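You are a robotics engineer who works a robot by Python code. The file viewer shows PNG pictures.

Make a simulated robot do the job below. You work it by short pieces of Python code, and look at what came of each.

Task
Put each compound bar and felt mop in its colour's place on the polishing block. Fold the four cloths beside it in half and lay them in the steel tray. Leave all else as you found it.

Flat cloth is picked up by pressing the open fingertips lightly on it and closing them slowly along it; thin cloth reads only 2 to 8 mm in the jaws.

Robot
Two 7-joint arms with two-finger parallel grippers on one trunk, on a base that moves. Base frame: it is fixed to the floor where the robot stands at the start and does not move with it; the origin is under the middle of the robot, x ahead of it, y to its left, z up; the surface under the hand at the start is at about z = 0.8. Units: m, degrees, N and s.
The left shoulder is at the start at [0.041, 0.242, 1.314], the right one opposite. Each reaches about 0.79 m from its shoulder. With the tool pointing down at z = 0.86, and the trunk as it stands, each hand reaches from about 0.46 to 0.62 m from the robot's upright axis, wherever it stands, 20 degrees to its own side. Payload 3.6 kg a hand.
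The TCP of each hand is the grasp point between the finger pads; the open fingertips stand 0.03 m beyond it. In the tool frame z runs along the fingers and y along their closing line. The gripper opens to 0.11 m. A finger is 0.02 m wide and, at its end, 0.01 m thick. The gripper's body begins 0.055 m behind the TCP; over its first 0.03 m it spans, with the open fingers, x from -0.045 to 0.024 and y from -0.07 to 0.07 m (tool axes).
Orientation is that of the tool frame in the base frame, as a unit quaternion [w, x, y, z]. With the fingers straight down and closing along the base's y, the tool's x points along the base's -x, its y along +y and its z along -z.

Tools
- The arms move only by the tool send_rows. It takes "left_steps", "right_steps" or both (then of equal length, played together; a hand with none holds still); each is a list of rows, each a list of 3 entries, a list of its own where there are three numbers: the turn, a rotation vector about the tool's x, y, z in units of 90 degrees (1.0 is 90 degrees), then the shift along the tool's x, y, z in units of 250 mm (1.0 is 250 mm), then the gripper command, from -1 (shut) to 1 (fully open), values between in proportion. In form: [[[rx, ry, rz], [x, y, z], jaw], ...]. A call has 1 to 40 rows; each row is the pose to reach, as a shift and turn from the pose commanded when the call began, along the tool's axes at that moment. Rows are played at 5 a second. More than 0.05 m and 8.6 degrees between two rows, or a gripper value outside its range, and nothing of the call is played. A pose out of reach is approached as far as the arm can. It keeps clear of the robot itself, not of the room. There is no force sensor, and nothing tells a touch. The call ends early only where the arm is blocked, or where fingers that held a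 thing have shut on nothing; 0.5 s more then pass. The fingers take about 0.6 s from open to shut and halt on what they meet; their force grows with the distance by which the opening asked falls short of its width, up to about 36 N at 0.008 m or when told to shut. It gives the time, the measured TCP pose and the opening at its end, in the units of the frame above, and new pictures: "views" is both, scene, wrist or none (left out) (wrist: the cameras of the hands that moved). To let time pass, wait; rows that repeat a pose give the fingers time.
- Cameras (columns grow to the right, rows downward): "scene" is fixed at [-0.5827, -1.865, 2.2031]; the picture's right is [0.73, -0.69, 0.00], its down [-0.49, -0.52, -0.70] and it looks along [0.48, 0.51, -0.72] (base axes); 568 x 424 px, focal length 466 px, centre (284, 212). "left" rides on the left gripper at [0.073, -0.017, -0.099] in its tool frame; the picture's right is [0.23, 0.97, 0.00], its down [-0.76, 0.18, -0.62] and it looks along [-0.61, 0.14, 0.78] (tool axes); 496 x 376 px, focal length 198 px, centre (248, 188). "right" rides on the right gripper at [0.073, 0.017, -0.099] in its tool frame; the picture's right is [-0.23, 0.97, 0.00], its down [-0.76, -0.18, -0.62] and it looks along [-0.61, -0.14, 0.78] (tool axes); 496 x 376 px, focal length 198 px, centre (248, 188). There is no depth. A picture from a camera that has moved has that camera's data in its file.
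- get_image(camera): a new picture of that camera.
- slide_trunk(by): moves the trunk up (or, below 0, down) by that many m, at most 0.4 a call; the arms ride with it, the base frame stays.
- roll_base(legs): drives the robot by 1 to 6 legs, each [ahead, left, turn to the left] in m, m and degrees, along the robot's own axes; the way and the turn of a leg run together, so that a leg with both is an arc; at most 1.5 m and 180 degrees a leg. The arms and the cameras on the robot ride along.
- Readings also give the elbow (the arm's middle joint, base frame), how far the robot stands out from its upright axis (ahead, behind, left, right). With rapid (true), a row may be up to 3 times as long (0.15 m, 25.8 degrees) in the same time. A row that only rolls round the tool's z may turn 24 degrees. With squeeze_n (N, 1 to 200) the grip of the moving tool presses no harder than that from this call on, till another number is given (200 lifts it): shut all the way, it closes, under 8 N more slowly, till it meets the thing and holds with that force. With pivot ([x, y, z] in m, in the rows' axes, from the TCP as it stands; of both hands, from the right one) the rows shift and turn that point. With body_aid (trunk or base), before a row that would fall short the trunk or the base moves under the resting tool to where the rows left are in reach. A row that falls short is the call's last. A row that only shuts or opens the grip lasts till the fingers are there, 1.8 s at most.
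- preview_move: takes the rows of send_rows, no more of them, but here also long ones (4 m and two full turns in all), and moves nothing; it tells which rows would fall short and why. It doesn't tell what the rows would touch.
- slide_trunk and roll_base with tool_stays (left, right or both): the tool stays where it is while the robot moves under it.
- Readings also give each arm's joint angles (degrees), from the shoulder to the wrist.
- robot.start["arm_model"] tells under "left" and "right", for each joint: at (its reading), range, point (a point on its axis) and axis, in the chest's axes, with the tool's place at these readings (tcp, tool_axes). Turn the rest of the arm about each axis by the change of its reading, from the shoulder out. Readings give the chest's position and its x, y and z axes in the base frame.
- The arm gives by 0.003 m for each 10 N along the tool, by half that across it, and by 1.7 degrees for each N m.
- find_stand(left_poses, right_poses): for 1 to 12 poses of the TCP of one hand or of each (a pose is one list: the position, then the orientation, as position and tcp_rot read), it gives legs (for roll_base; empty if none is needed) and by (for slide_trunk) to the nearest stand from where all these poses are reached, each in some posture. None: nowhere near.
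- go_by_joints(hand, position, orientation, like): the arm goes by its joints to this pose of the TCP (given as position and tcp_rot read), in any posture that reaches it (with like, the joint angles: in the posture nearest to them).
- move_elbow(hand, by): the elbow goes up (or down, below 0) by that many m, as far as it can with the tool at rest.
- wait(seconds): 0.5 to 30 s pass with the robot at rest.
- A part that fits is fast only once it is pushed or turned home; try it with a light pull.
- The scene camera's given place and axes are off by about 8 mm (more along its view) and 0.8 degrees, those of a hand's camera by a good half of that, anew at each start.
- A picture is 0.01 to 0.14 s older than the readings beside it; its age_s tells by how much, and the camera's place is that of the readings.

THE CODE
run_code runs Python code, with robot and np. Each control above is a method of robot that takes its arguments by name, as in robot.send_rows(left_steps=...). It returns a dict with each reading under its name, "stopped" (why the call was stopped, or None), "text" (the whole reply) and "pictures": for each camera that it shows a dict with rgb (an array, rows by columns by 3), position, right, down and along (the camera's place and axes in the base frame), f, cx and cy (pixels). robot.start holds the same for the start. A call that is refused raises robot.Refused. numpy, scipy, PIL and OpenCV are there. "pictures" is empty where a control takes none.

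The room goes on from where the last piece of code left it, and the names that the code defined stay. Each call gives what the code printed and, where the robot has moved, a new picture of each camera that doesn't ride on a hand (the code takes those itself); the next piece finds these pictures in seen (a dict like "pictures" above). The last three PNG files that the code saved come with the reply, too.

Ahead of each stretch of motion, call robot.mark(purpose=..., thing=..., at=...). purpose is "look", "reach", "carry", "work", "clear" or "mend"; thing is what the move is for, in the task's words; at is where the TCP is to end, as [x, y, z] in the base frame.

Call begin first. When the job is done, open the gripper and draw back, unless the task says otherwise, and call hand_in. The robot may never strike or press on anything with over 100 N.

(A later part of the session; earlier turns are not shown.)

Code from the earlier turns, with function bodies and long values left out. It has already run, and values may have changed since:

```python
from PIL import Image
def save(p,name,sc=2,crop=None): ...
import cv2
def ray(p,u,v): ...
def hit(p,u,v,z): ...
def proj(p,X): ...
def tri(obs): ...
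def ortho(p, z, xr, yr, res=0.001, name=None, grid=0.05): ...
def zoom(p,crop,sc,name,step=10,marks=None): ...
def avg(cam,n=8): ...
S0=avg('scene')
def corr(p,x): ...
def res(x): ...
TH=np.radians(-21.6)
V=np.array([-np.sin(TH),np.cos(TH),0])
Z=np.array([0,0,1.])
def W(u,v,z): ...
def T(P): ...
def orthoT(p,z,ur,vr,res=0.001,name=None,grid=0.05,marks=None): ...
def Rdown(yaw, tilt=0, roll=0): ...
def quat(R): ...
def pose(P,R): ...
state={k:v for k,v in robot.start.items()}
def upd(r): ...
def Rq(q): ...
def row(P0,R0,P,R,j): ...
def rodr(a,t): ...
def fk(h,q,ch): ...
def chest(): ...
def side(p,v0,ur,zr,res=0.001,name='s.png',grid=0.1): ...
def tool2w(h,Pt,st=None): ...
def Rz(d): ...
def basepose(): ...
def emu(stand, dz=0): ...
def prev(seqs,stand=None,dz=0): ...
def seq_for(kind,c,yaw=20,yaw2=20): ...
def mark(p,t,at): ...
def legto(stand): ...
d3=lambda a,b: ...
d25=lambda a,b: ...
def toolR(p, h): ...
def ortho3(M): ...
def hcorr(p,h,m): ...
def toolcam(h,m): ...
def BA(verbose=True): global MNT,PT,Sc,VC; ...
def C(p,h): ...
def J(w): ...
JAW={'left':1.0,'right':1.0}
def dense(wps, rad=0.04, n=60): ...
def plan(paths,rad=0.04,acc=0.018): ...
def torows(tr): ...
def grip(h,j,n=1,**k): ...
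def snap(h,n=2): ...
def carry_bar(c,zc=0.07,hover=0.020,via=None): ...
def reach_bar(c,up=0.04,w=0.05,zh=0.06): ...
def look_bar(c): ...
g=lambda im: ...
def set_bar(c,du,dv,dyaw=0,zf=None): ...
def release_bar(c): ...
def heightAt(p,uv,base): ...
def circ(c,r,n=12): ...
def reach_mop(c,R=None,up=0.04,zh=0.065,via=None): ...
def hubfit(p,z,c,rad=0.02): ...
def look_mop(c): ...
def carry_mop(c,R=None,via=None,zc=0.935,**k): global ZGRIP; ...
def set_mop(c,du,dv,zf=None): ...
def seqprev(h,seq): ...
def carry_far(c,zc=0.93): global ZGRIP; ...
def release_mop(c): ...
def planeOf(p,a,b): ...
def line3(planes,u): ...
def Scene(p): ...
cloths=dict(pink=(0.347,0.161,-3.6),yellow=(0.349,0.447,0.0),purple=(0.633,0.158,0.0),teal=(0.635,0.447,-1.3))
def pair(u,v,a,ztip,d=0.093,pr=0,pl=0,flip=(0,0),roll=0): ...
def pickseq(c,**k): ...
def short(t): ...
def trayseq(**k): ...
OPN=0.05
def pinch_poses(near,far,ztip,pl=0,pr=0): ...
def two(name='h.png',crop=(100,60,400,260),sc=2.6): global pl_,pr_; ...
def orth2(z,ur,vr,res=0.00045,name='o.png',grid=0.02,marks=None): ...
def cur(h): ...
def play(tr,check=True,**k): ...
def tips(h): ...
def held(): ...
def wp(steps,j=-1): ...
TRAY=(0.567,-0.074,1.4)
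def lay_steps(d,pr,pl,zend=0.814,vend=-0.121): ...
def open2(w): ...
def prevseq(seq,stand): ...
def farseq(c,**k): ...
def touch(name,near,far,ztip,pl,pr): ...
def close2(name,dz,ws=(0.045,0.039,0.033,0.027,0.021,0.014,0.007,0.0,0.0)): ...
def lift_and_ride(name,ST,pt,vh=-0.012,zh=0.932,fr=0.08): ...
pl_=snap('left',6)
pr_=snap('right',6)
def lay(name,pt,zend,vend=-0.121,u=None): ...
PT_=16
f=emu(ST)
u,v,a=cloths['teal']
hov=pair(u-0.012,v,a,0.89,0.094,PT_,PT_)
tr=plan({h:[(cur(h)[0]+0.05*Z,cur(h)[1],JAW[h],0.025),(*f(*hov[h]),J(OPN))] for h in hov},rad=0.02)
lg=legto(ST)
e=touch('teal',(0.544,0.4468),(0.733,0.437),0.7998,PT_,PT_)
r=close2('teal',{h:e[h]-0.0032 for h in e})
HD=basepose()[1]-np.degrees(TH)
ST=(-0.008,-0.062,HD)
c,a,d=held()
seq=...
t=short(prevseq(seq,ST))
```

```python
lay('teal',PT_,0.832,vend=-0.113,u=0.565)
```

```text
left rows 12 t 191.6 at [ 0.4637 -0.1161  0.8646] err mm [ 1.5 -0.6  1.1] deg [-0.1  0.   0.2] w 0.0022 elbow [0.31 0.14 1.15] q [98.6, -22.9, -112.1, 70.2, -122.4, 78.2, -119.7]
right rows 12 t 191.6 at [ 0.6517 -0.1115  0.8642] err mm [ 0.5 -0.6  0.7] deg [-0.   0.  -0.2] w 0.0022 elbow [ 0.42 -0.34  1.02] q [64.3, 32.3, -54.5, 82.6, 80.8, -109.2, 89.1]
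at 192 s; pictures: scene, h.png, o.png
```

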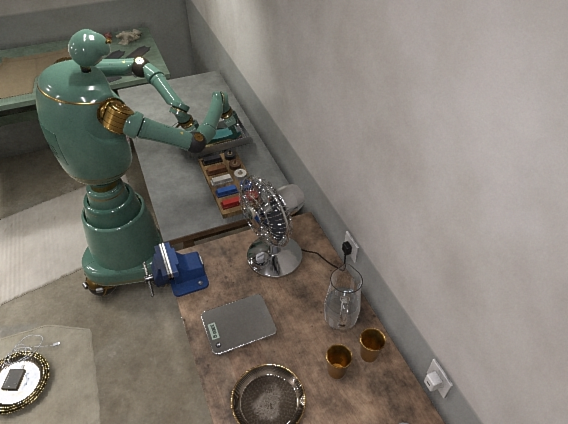

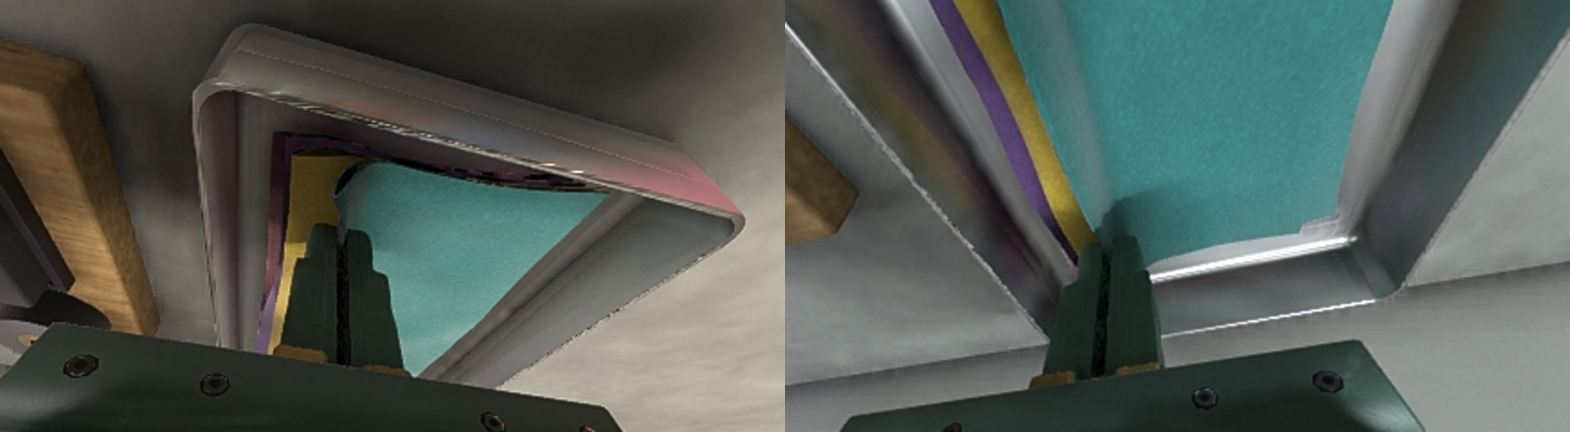

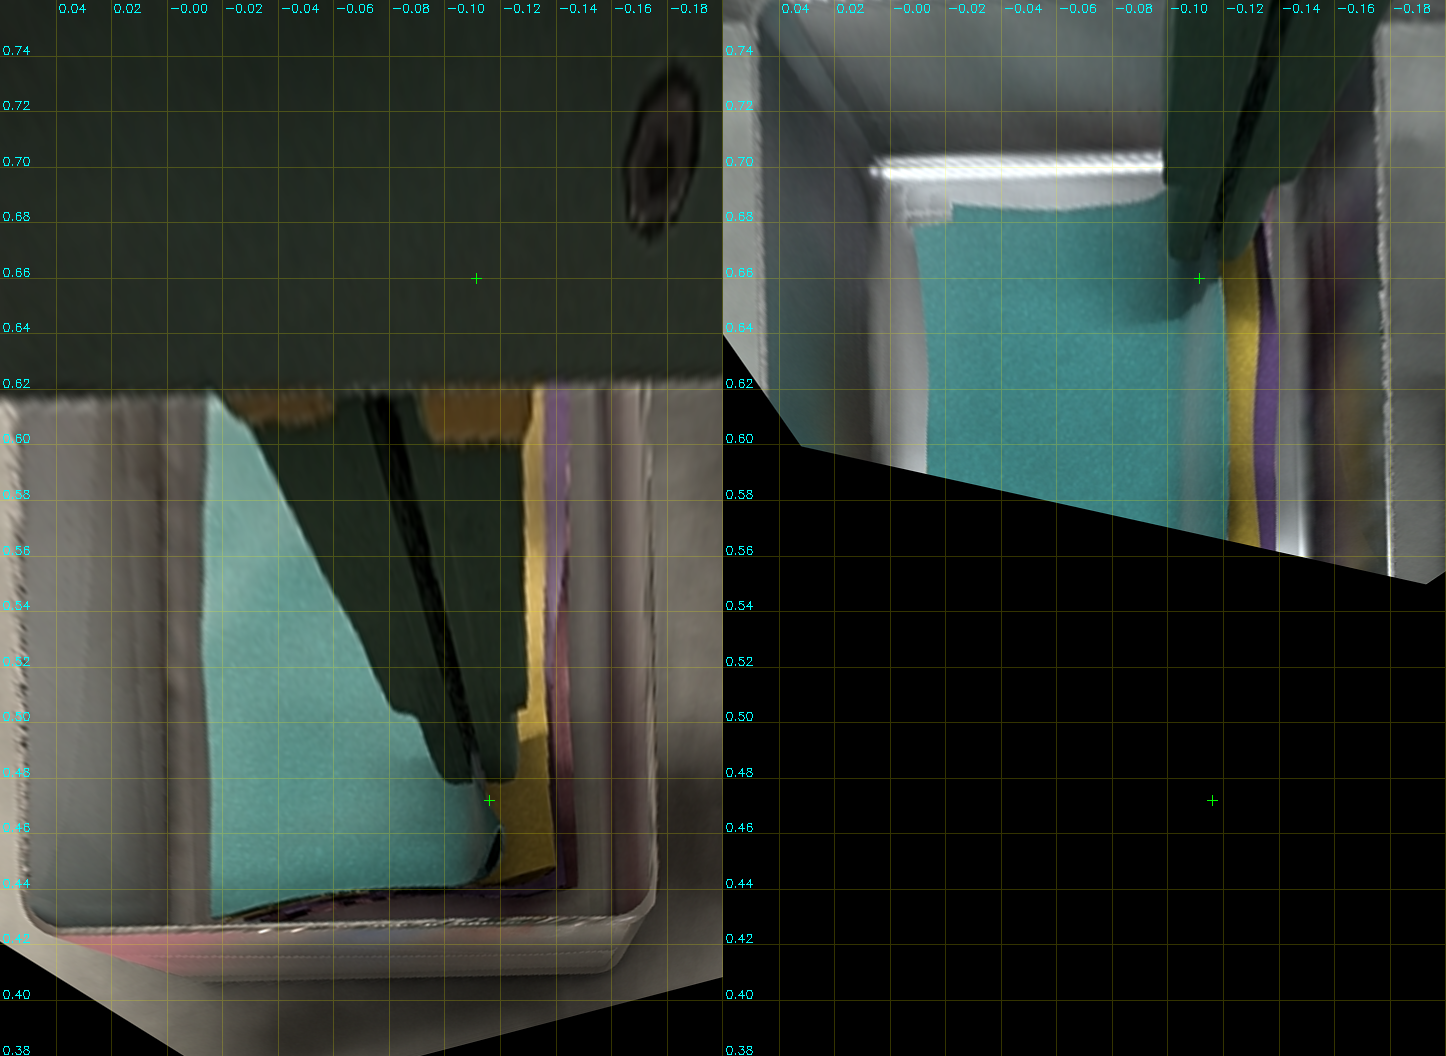

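```python
mark('clear','teal cloth',W(0.46,-0.36,1.0))
open2(0.026)
two('h0.png',crop=(60,20,496,260),sc=1.8)
fin={'left':(W(0.43,-0.03,1.0),Rdown(1.4,14)),'right':(W(0.48,-0.36,1.0),Rdown(0,12))}
tr=plan({h:[(cur(h)[0]+0.06*Z+(0.004*V),cur(h)[1],JAW[h],0.025),(*fin[h],1.0)] for h in fin},rad=0.025)
play(tr)
pl_=snap('left',4); pr_=snap('right',4); PFIN=(pl_,pr_)
zoom(pl_,(0,0,496,280),3,'l.png',20); zoom(pr_,(0,0,496,280),3,'r.png',20)
S6=Scene(avg('scene',12)); zoom(S6,(150,90,300,230),8,'s.png')
```

```text
192.3 0.0264 0.0264 None
left rows 12 t 195.0 at [ 0.4293 -0.03    1.0005] err mm [-0.7  0.   0.5] deg [-0.2 -0.2 -0.1] w 0.11 elbow [0.3  0.24 1.25] q [116.3, -2.8, -101.4, 97.3, -115.1, 88.2, -122.0]
right rows 12 t 195.0 at [ 0.4795 -0.3594  1.0004] err mm [-0.5  0.6  0.4] deg [-0.3 -0.1 -0.1] w 0.11 elbow [ 0.24 -0.57  1.2 ] q [56.6, 98.8, -45.3, 130.8, 115.0, -96.1, 82.3]
at 195 s; pictures: scene, l.png, r.png, s.png
```

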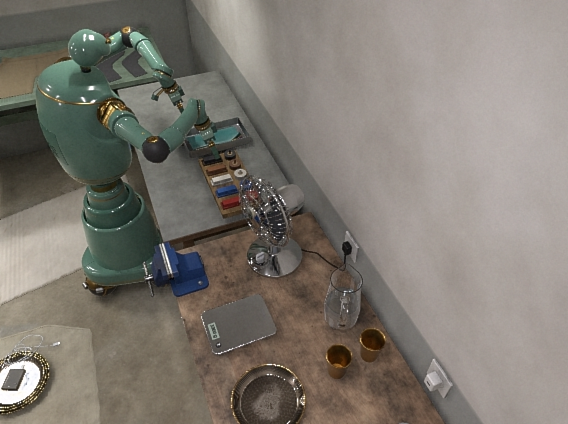

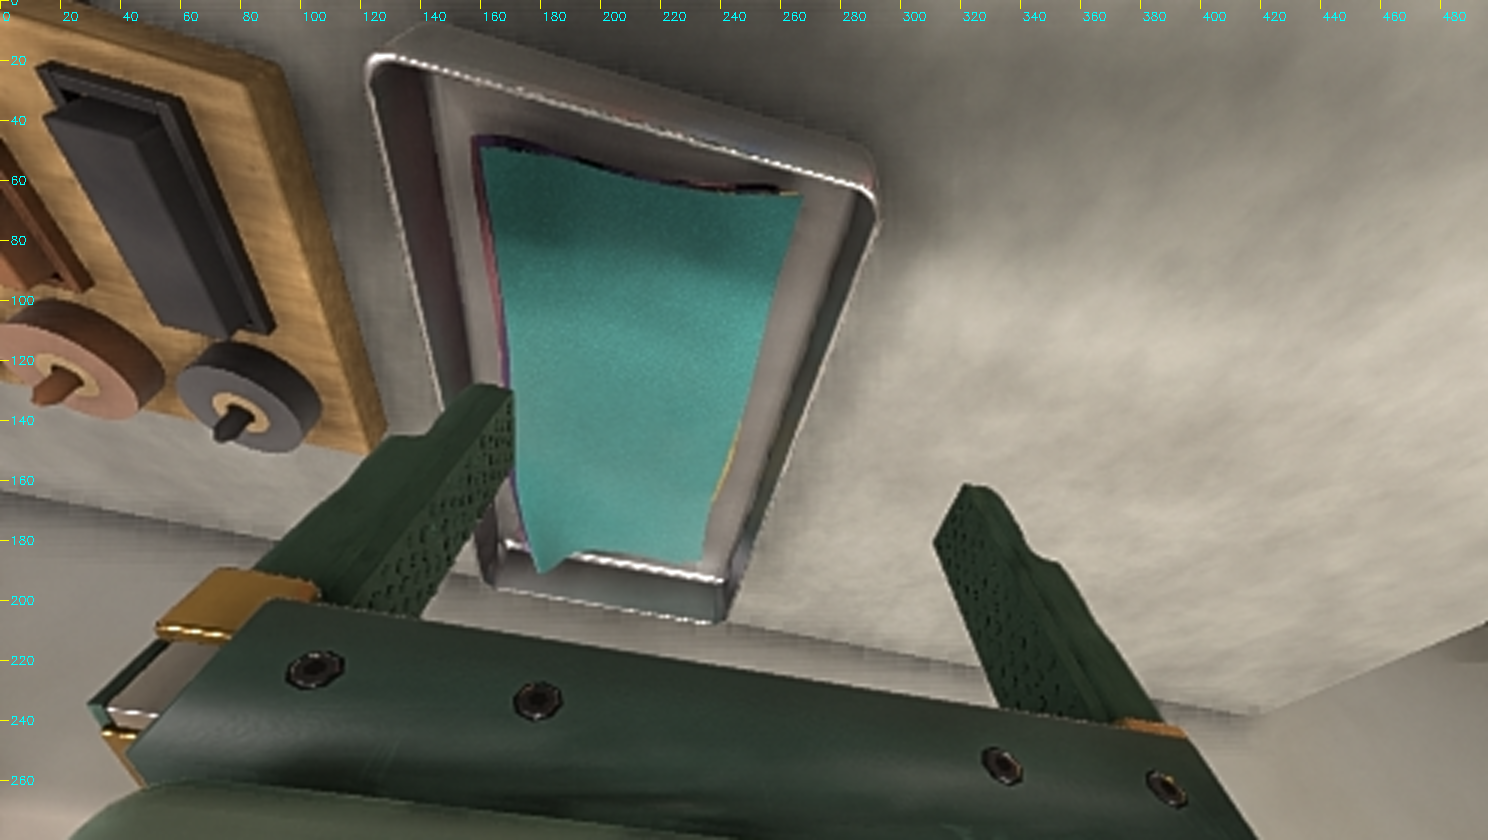

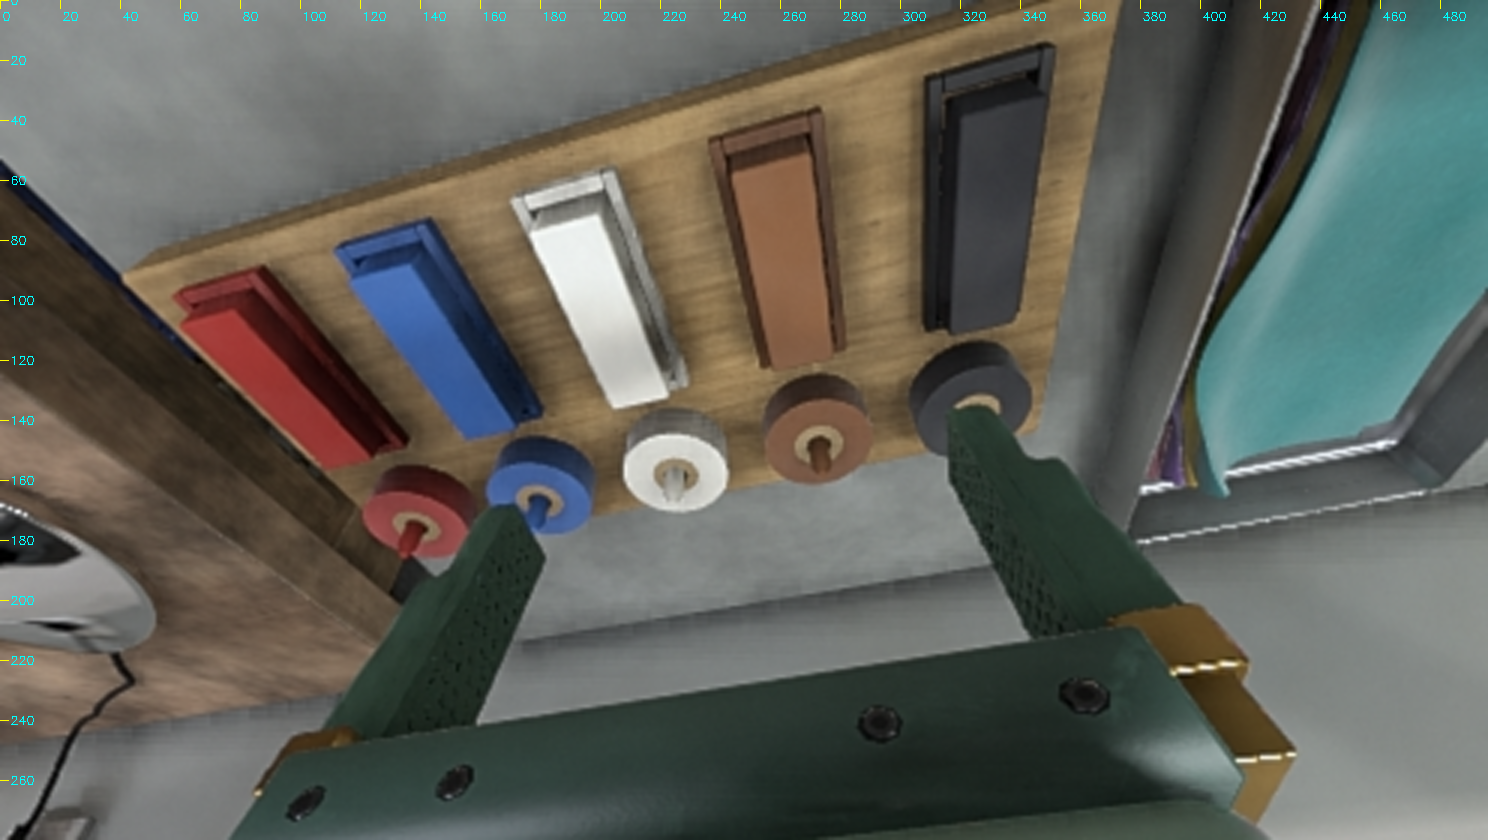

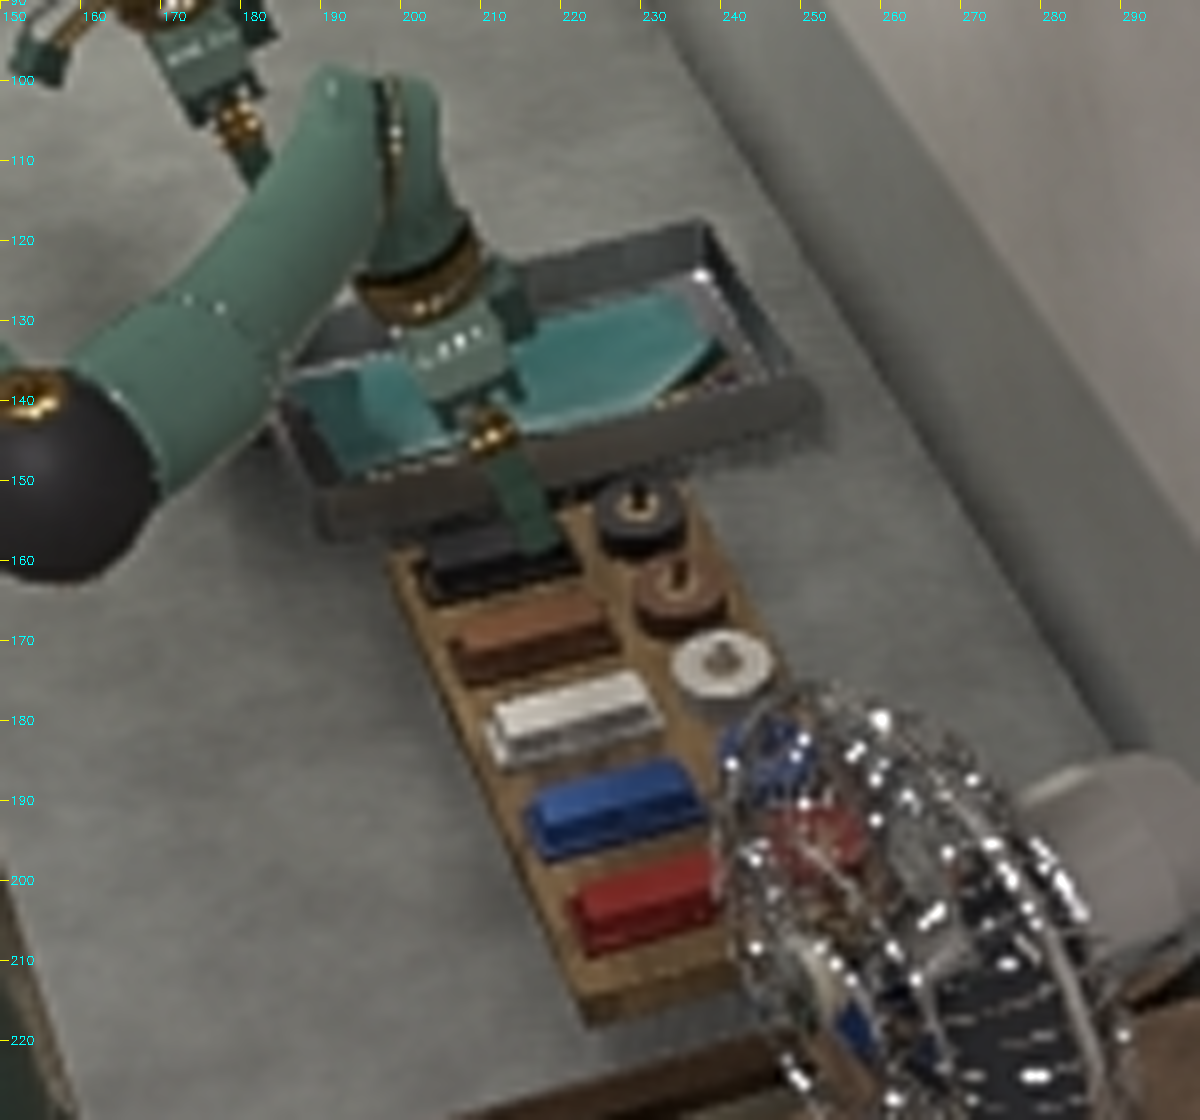

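```python
X,res_=tri([(pl_,*d3(541,574)),(pr_,*d3(1226,496)),(S6,239.3,132.3)]); print('teal tip',T(X),res_)
zoom(g(pr_['rgb']),(365,60,496,185),10,'r.png',10)
zoom(g(pl_['rgb']),(140,30,290,210),7,'l.png',10)
zoom(g(S6['rgb']),(210,115,255,150),24,'s.png',5)
print(T(pl_['position']),T(pr_['position']))
```

```text
teal tip [ 0.67711013 -0.11568142  0.85044385] [array([ 0.2, -1.2]), array([-1.1,  0.6]), array([-0.1, -0.5])]
[ 0.33412604 -0.04704387  1.07777347] [ 0.38210645 -0.33456227  1.08248962]
at 195 s; pictures: r.png, l.png, s.png
```

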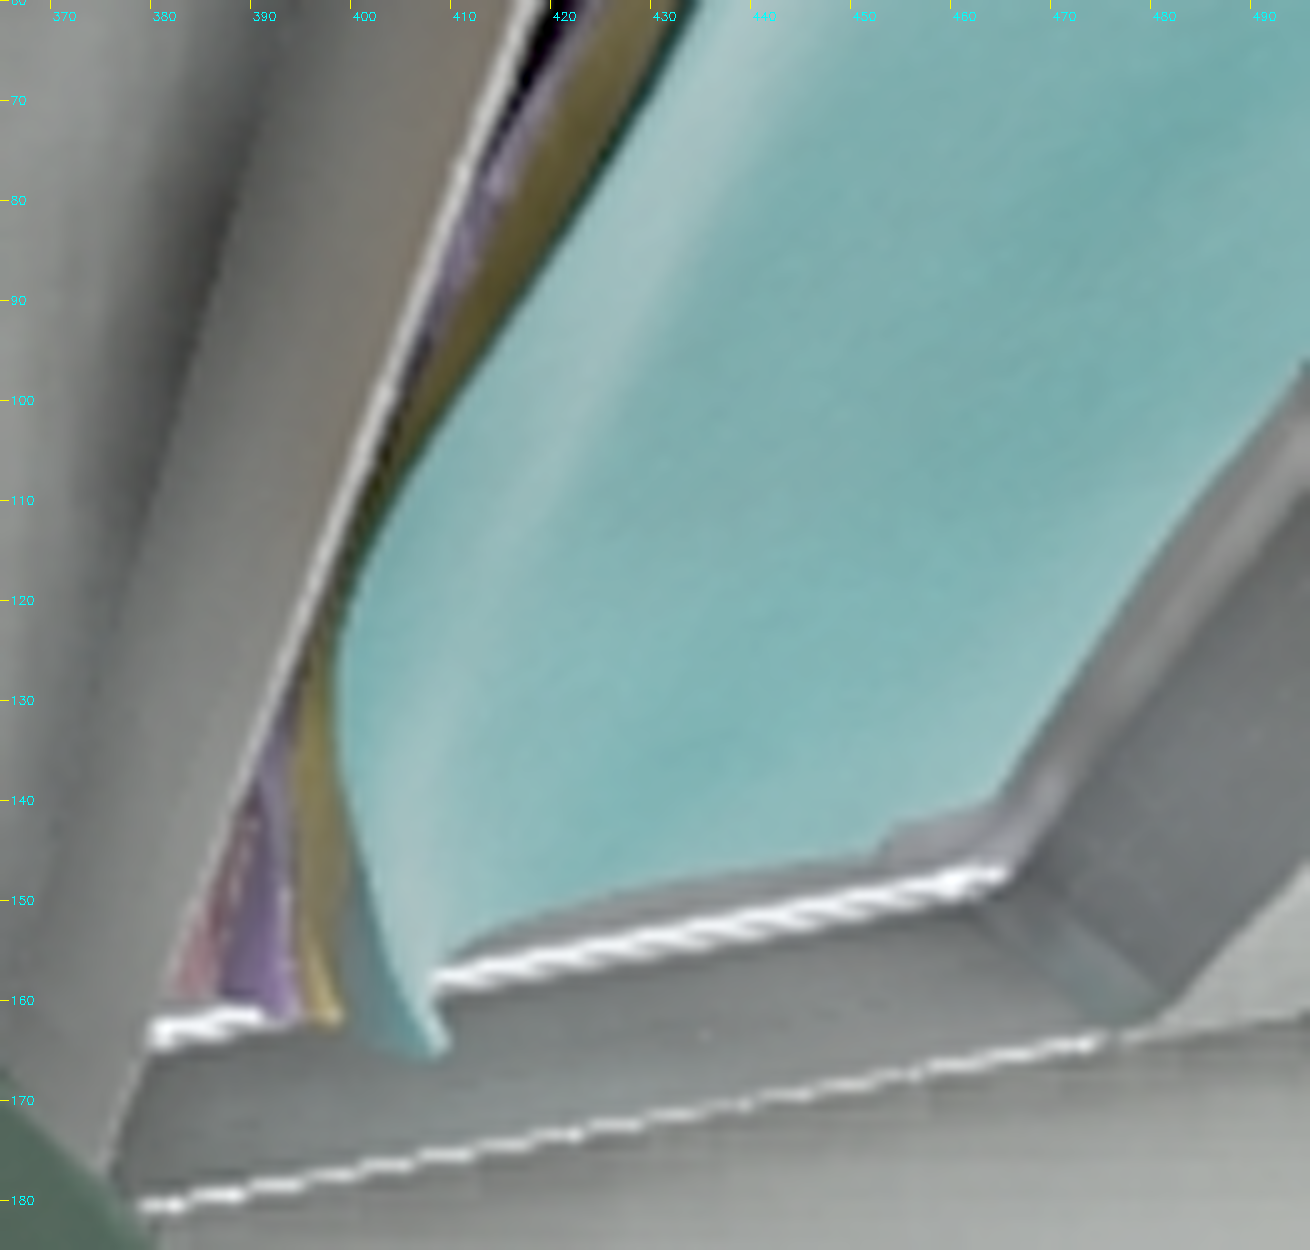

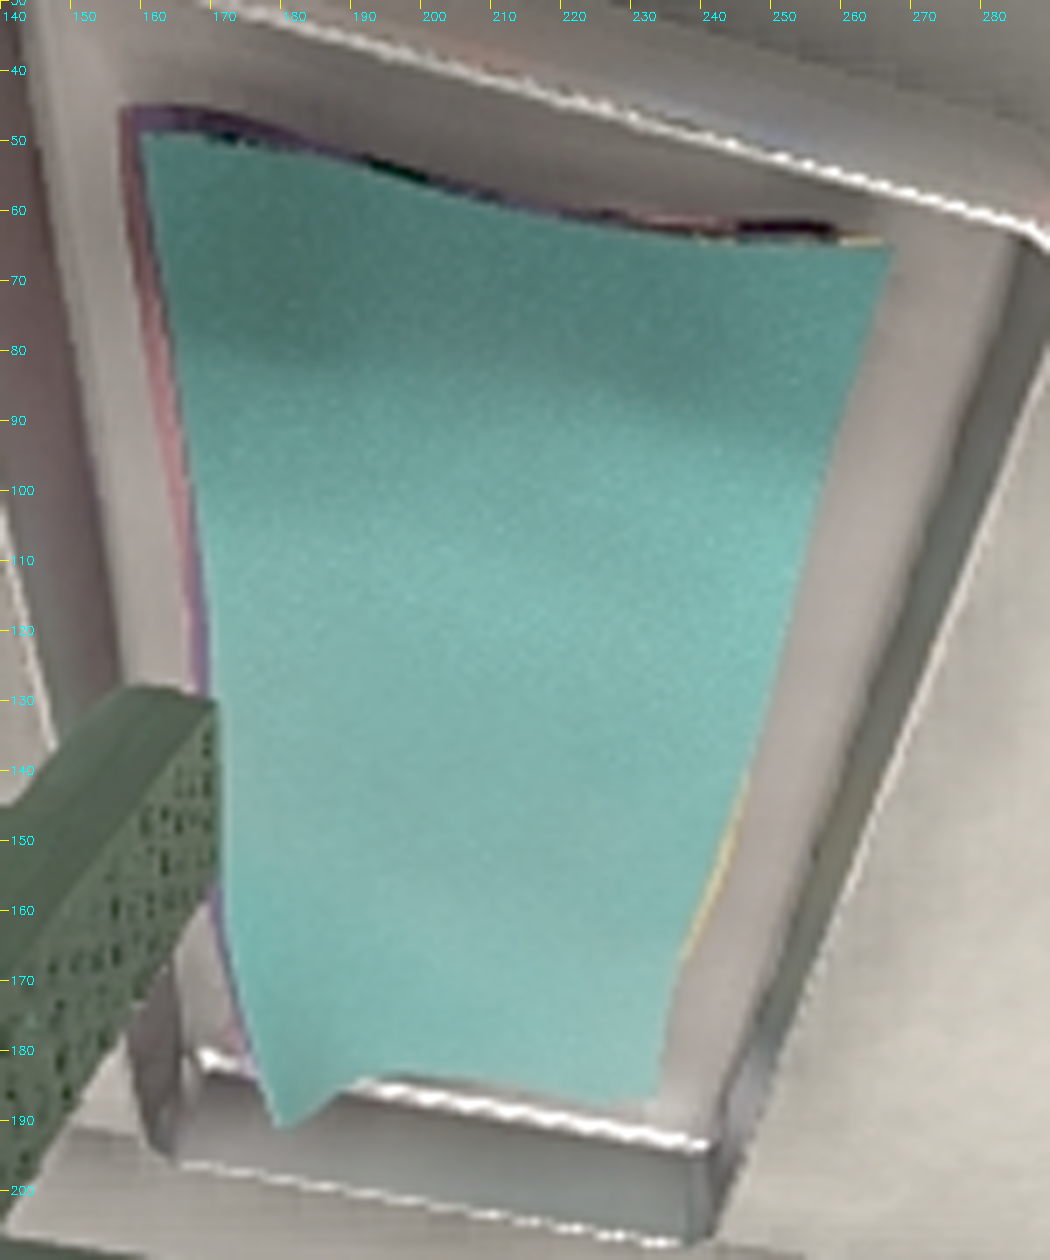

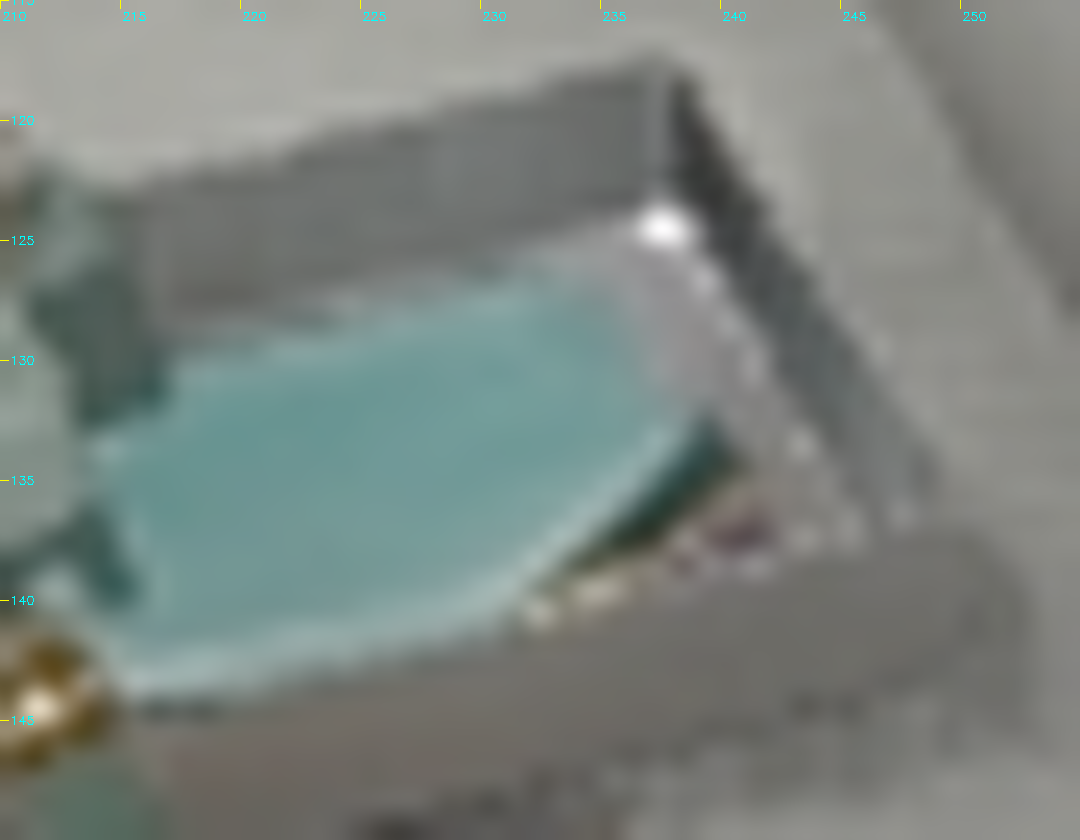

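```python
df=np.abs(cv2.GaussianBlur(S6['rgb'].astype(np.float32),(0,0),0.8)-cv2.GaussianBlur(S0['rgb'].astype(np.float32),(0,0),0.8)).max(-1)
im=np.hstack([S6['rgb'],np.repeat(np.clip(df*5,0,255).astype(np.uint8)[...,None],3,-1)])
Image.fromarray(cv2.resize(im,None,fx=1.4,fy=1.4)).save('s.png')
orthoT(pl_,0.817,(0.38,0.76),(-0.2,0.06),0.00036,'o.png',0.02);
print(state['left_gripper_width'],state['right_gripper_width'],tips('left'),tips('right'))
```

```text
0.11 0.11 [ 0.4366692  -0.0298772   0.97142426] [ 0.48582424 -0.35956032  0.97107746]
at 195 s; pictures: s.png, o.png
```

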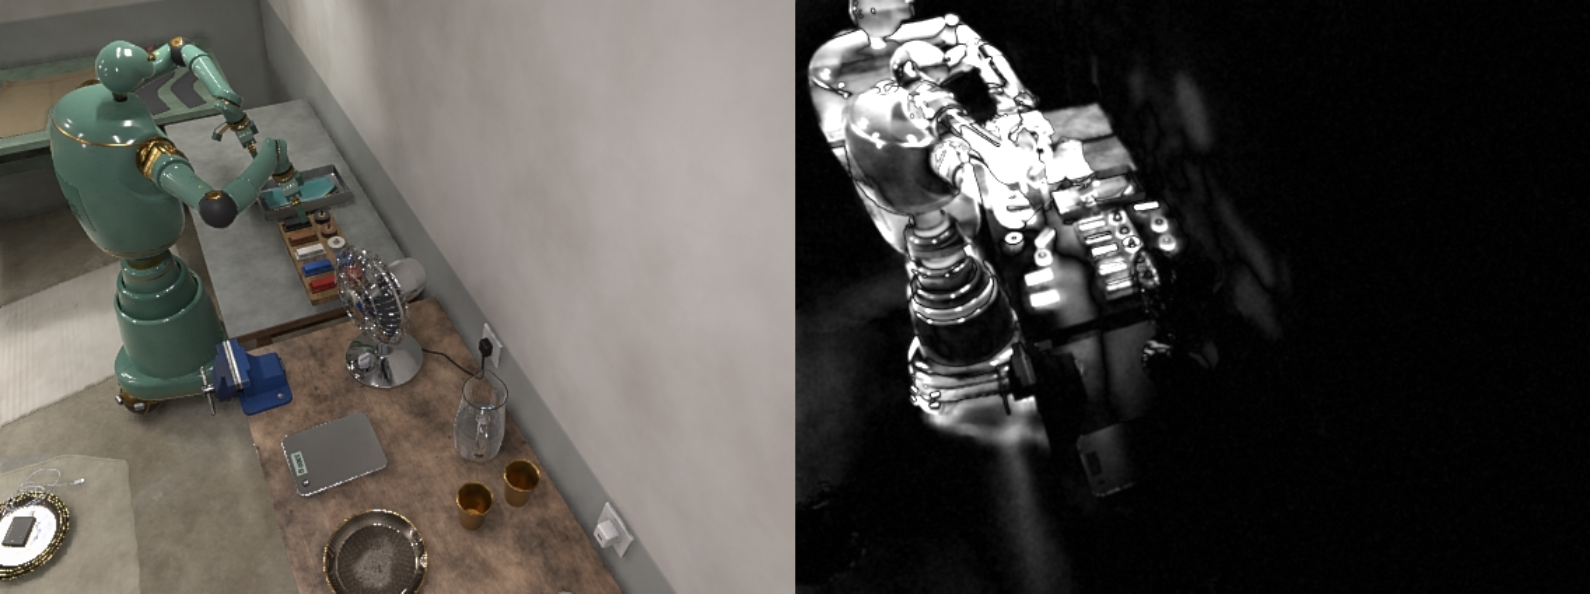

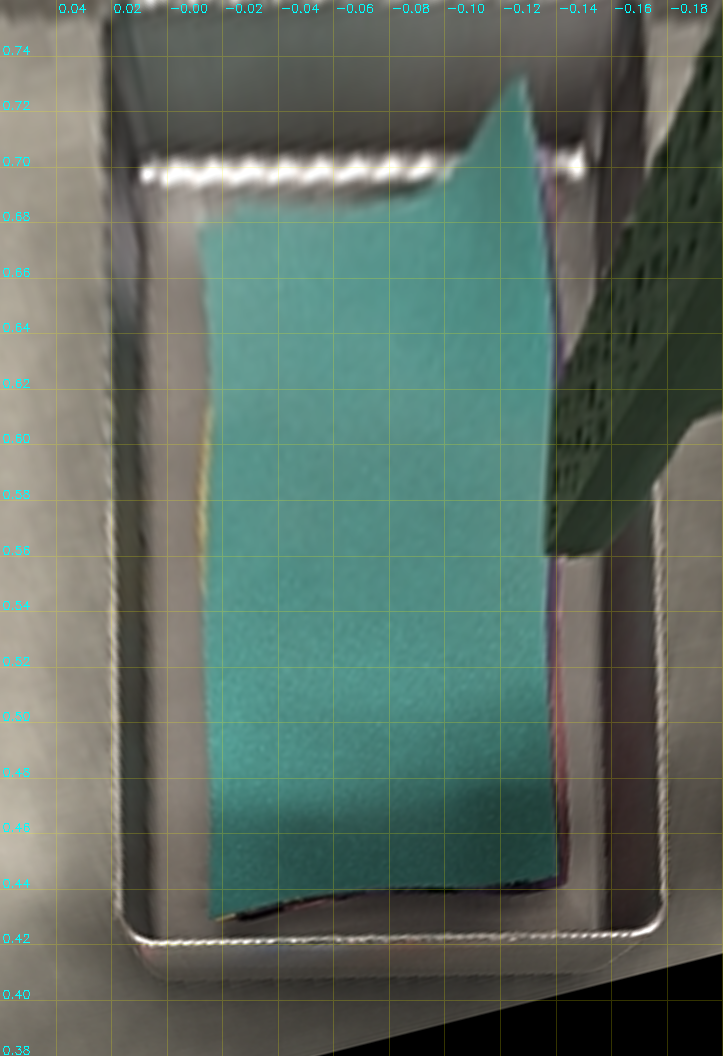

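Request:
hand_in()

```text
Handed in.
```

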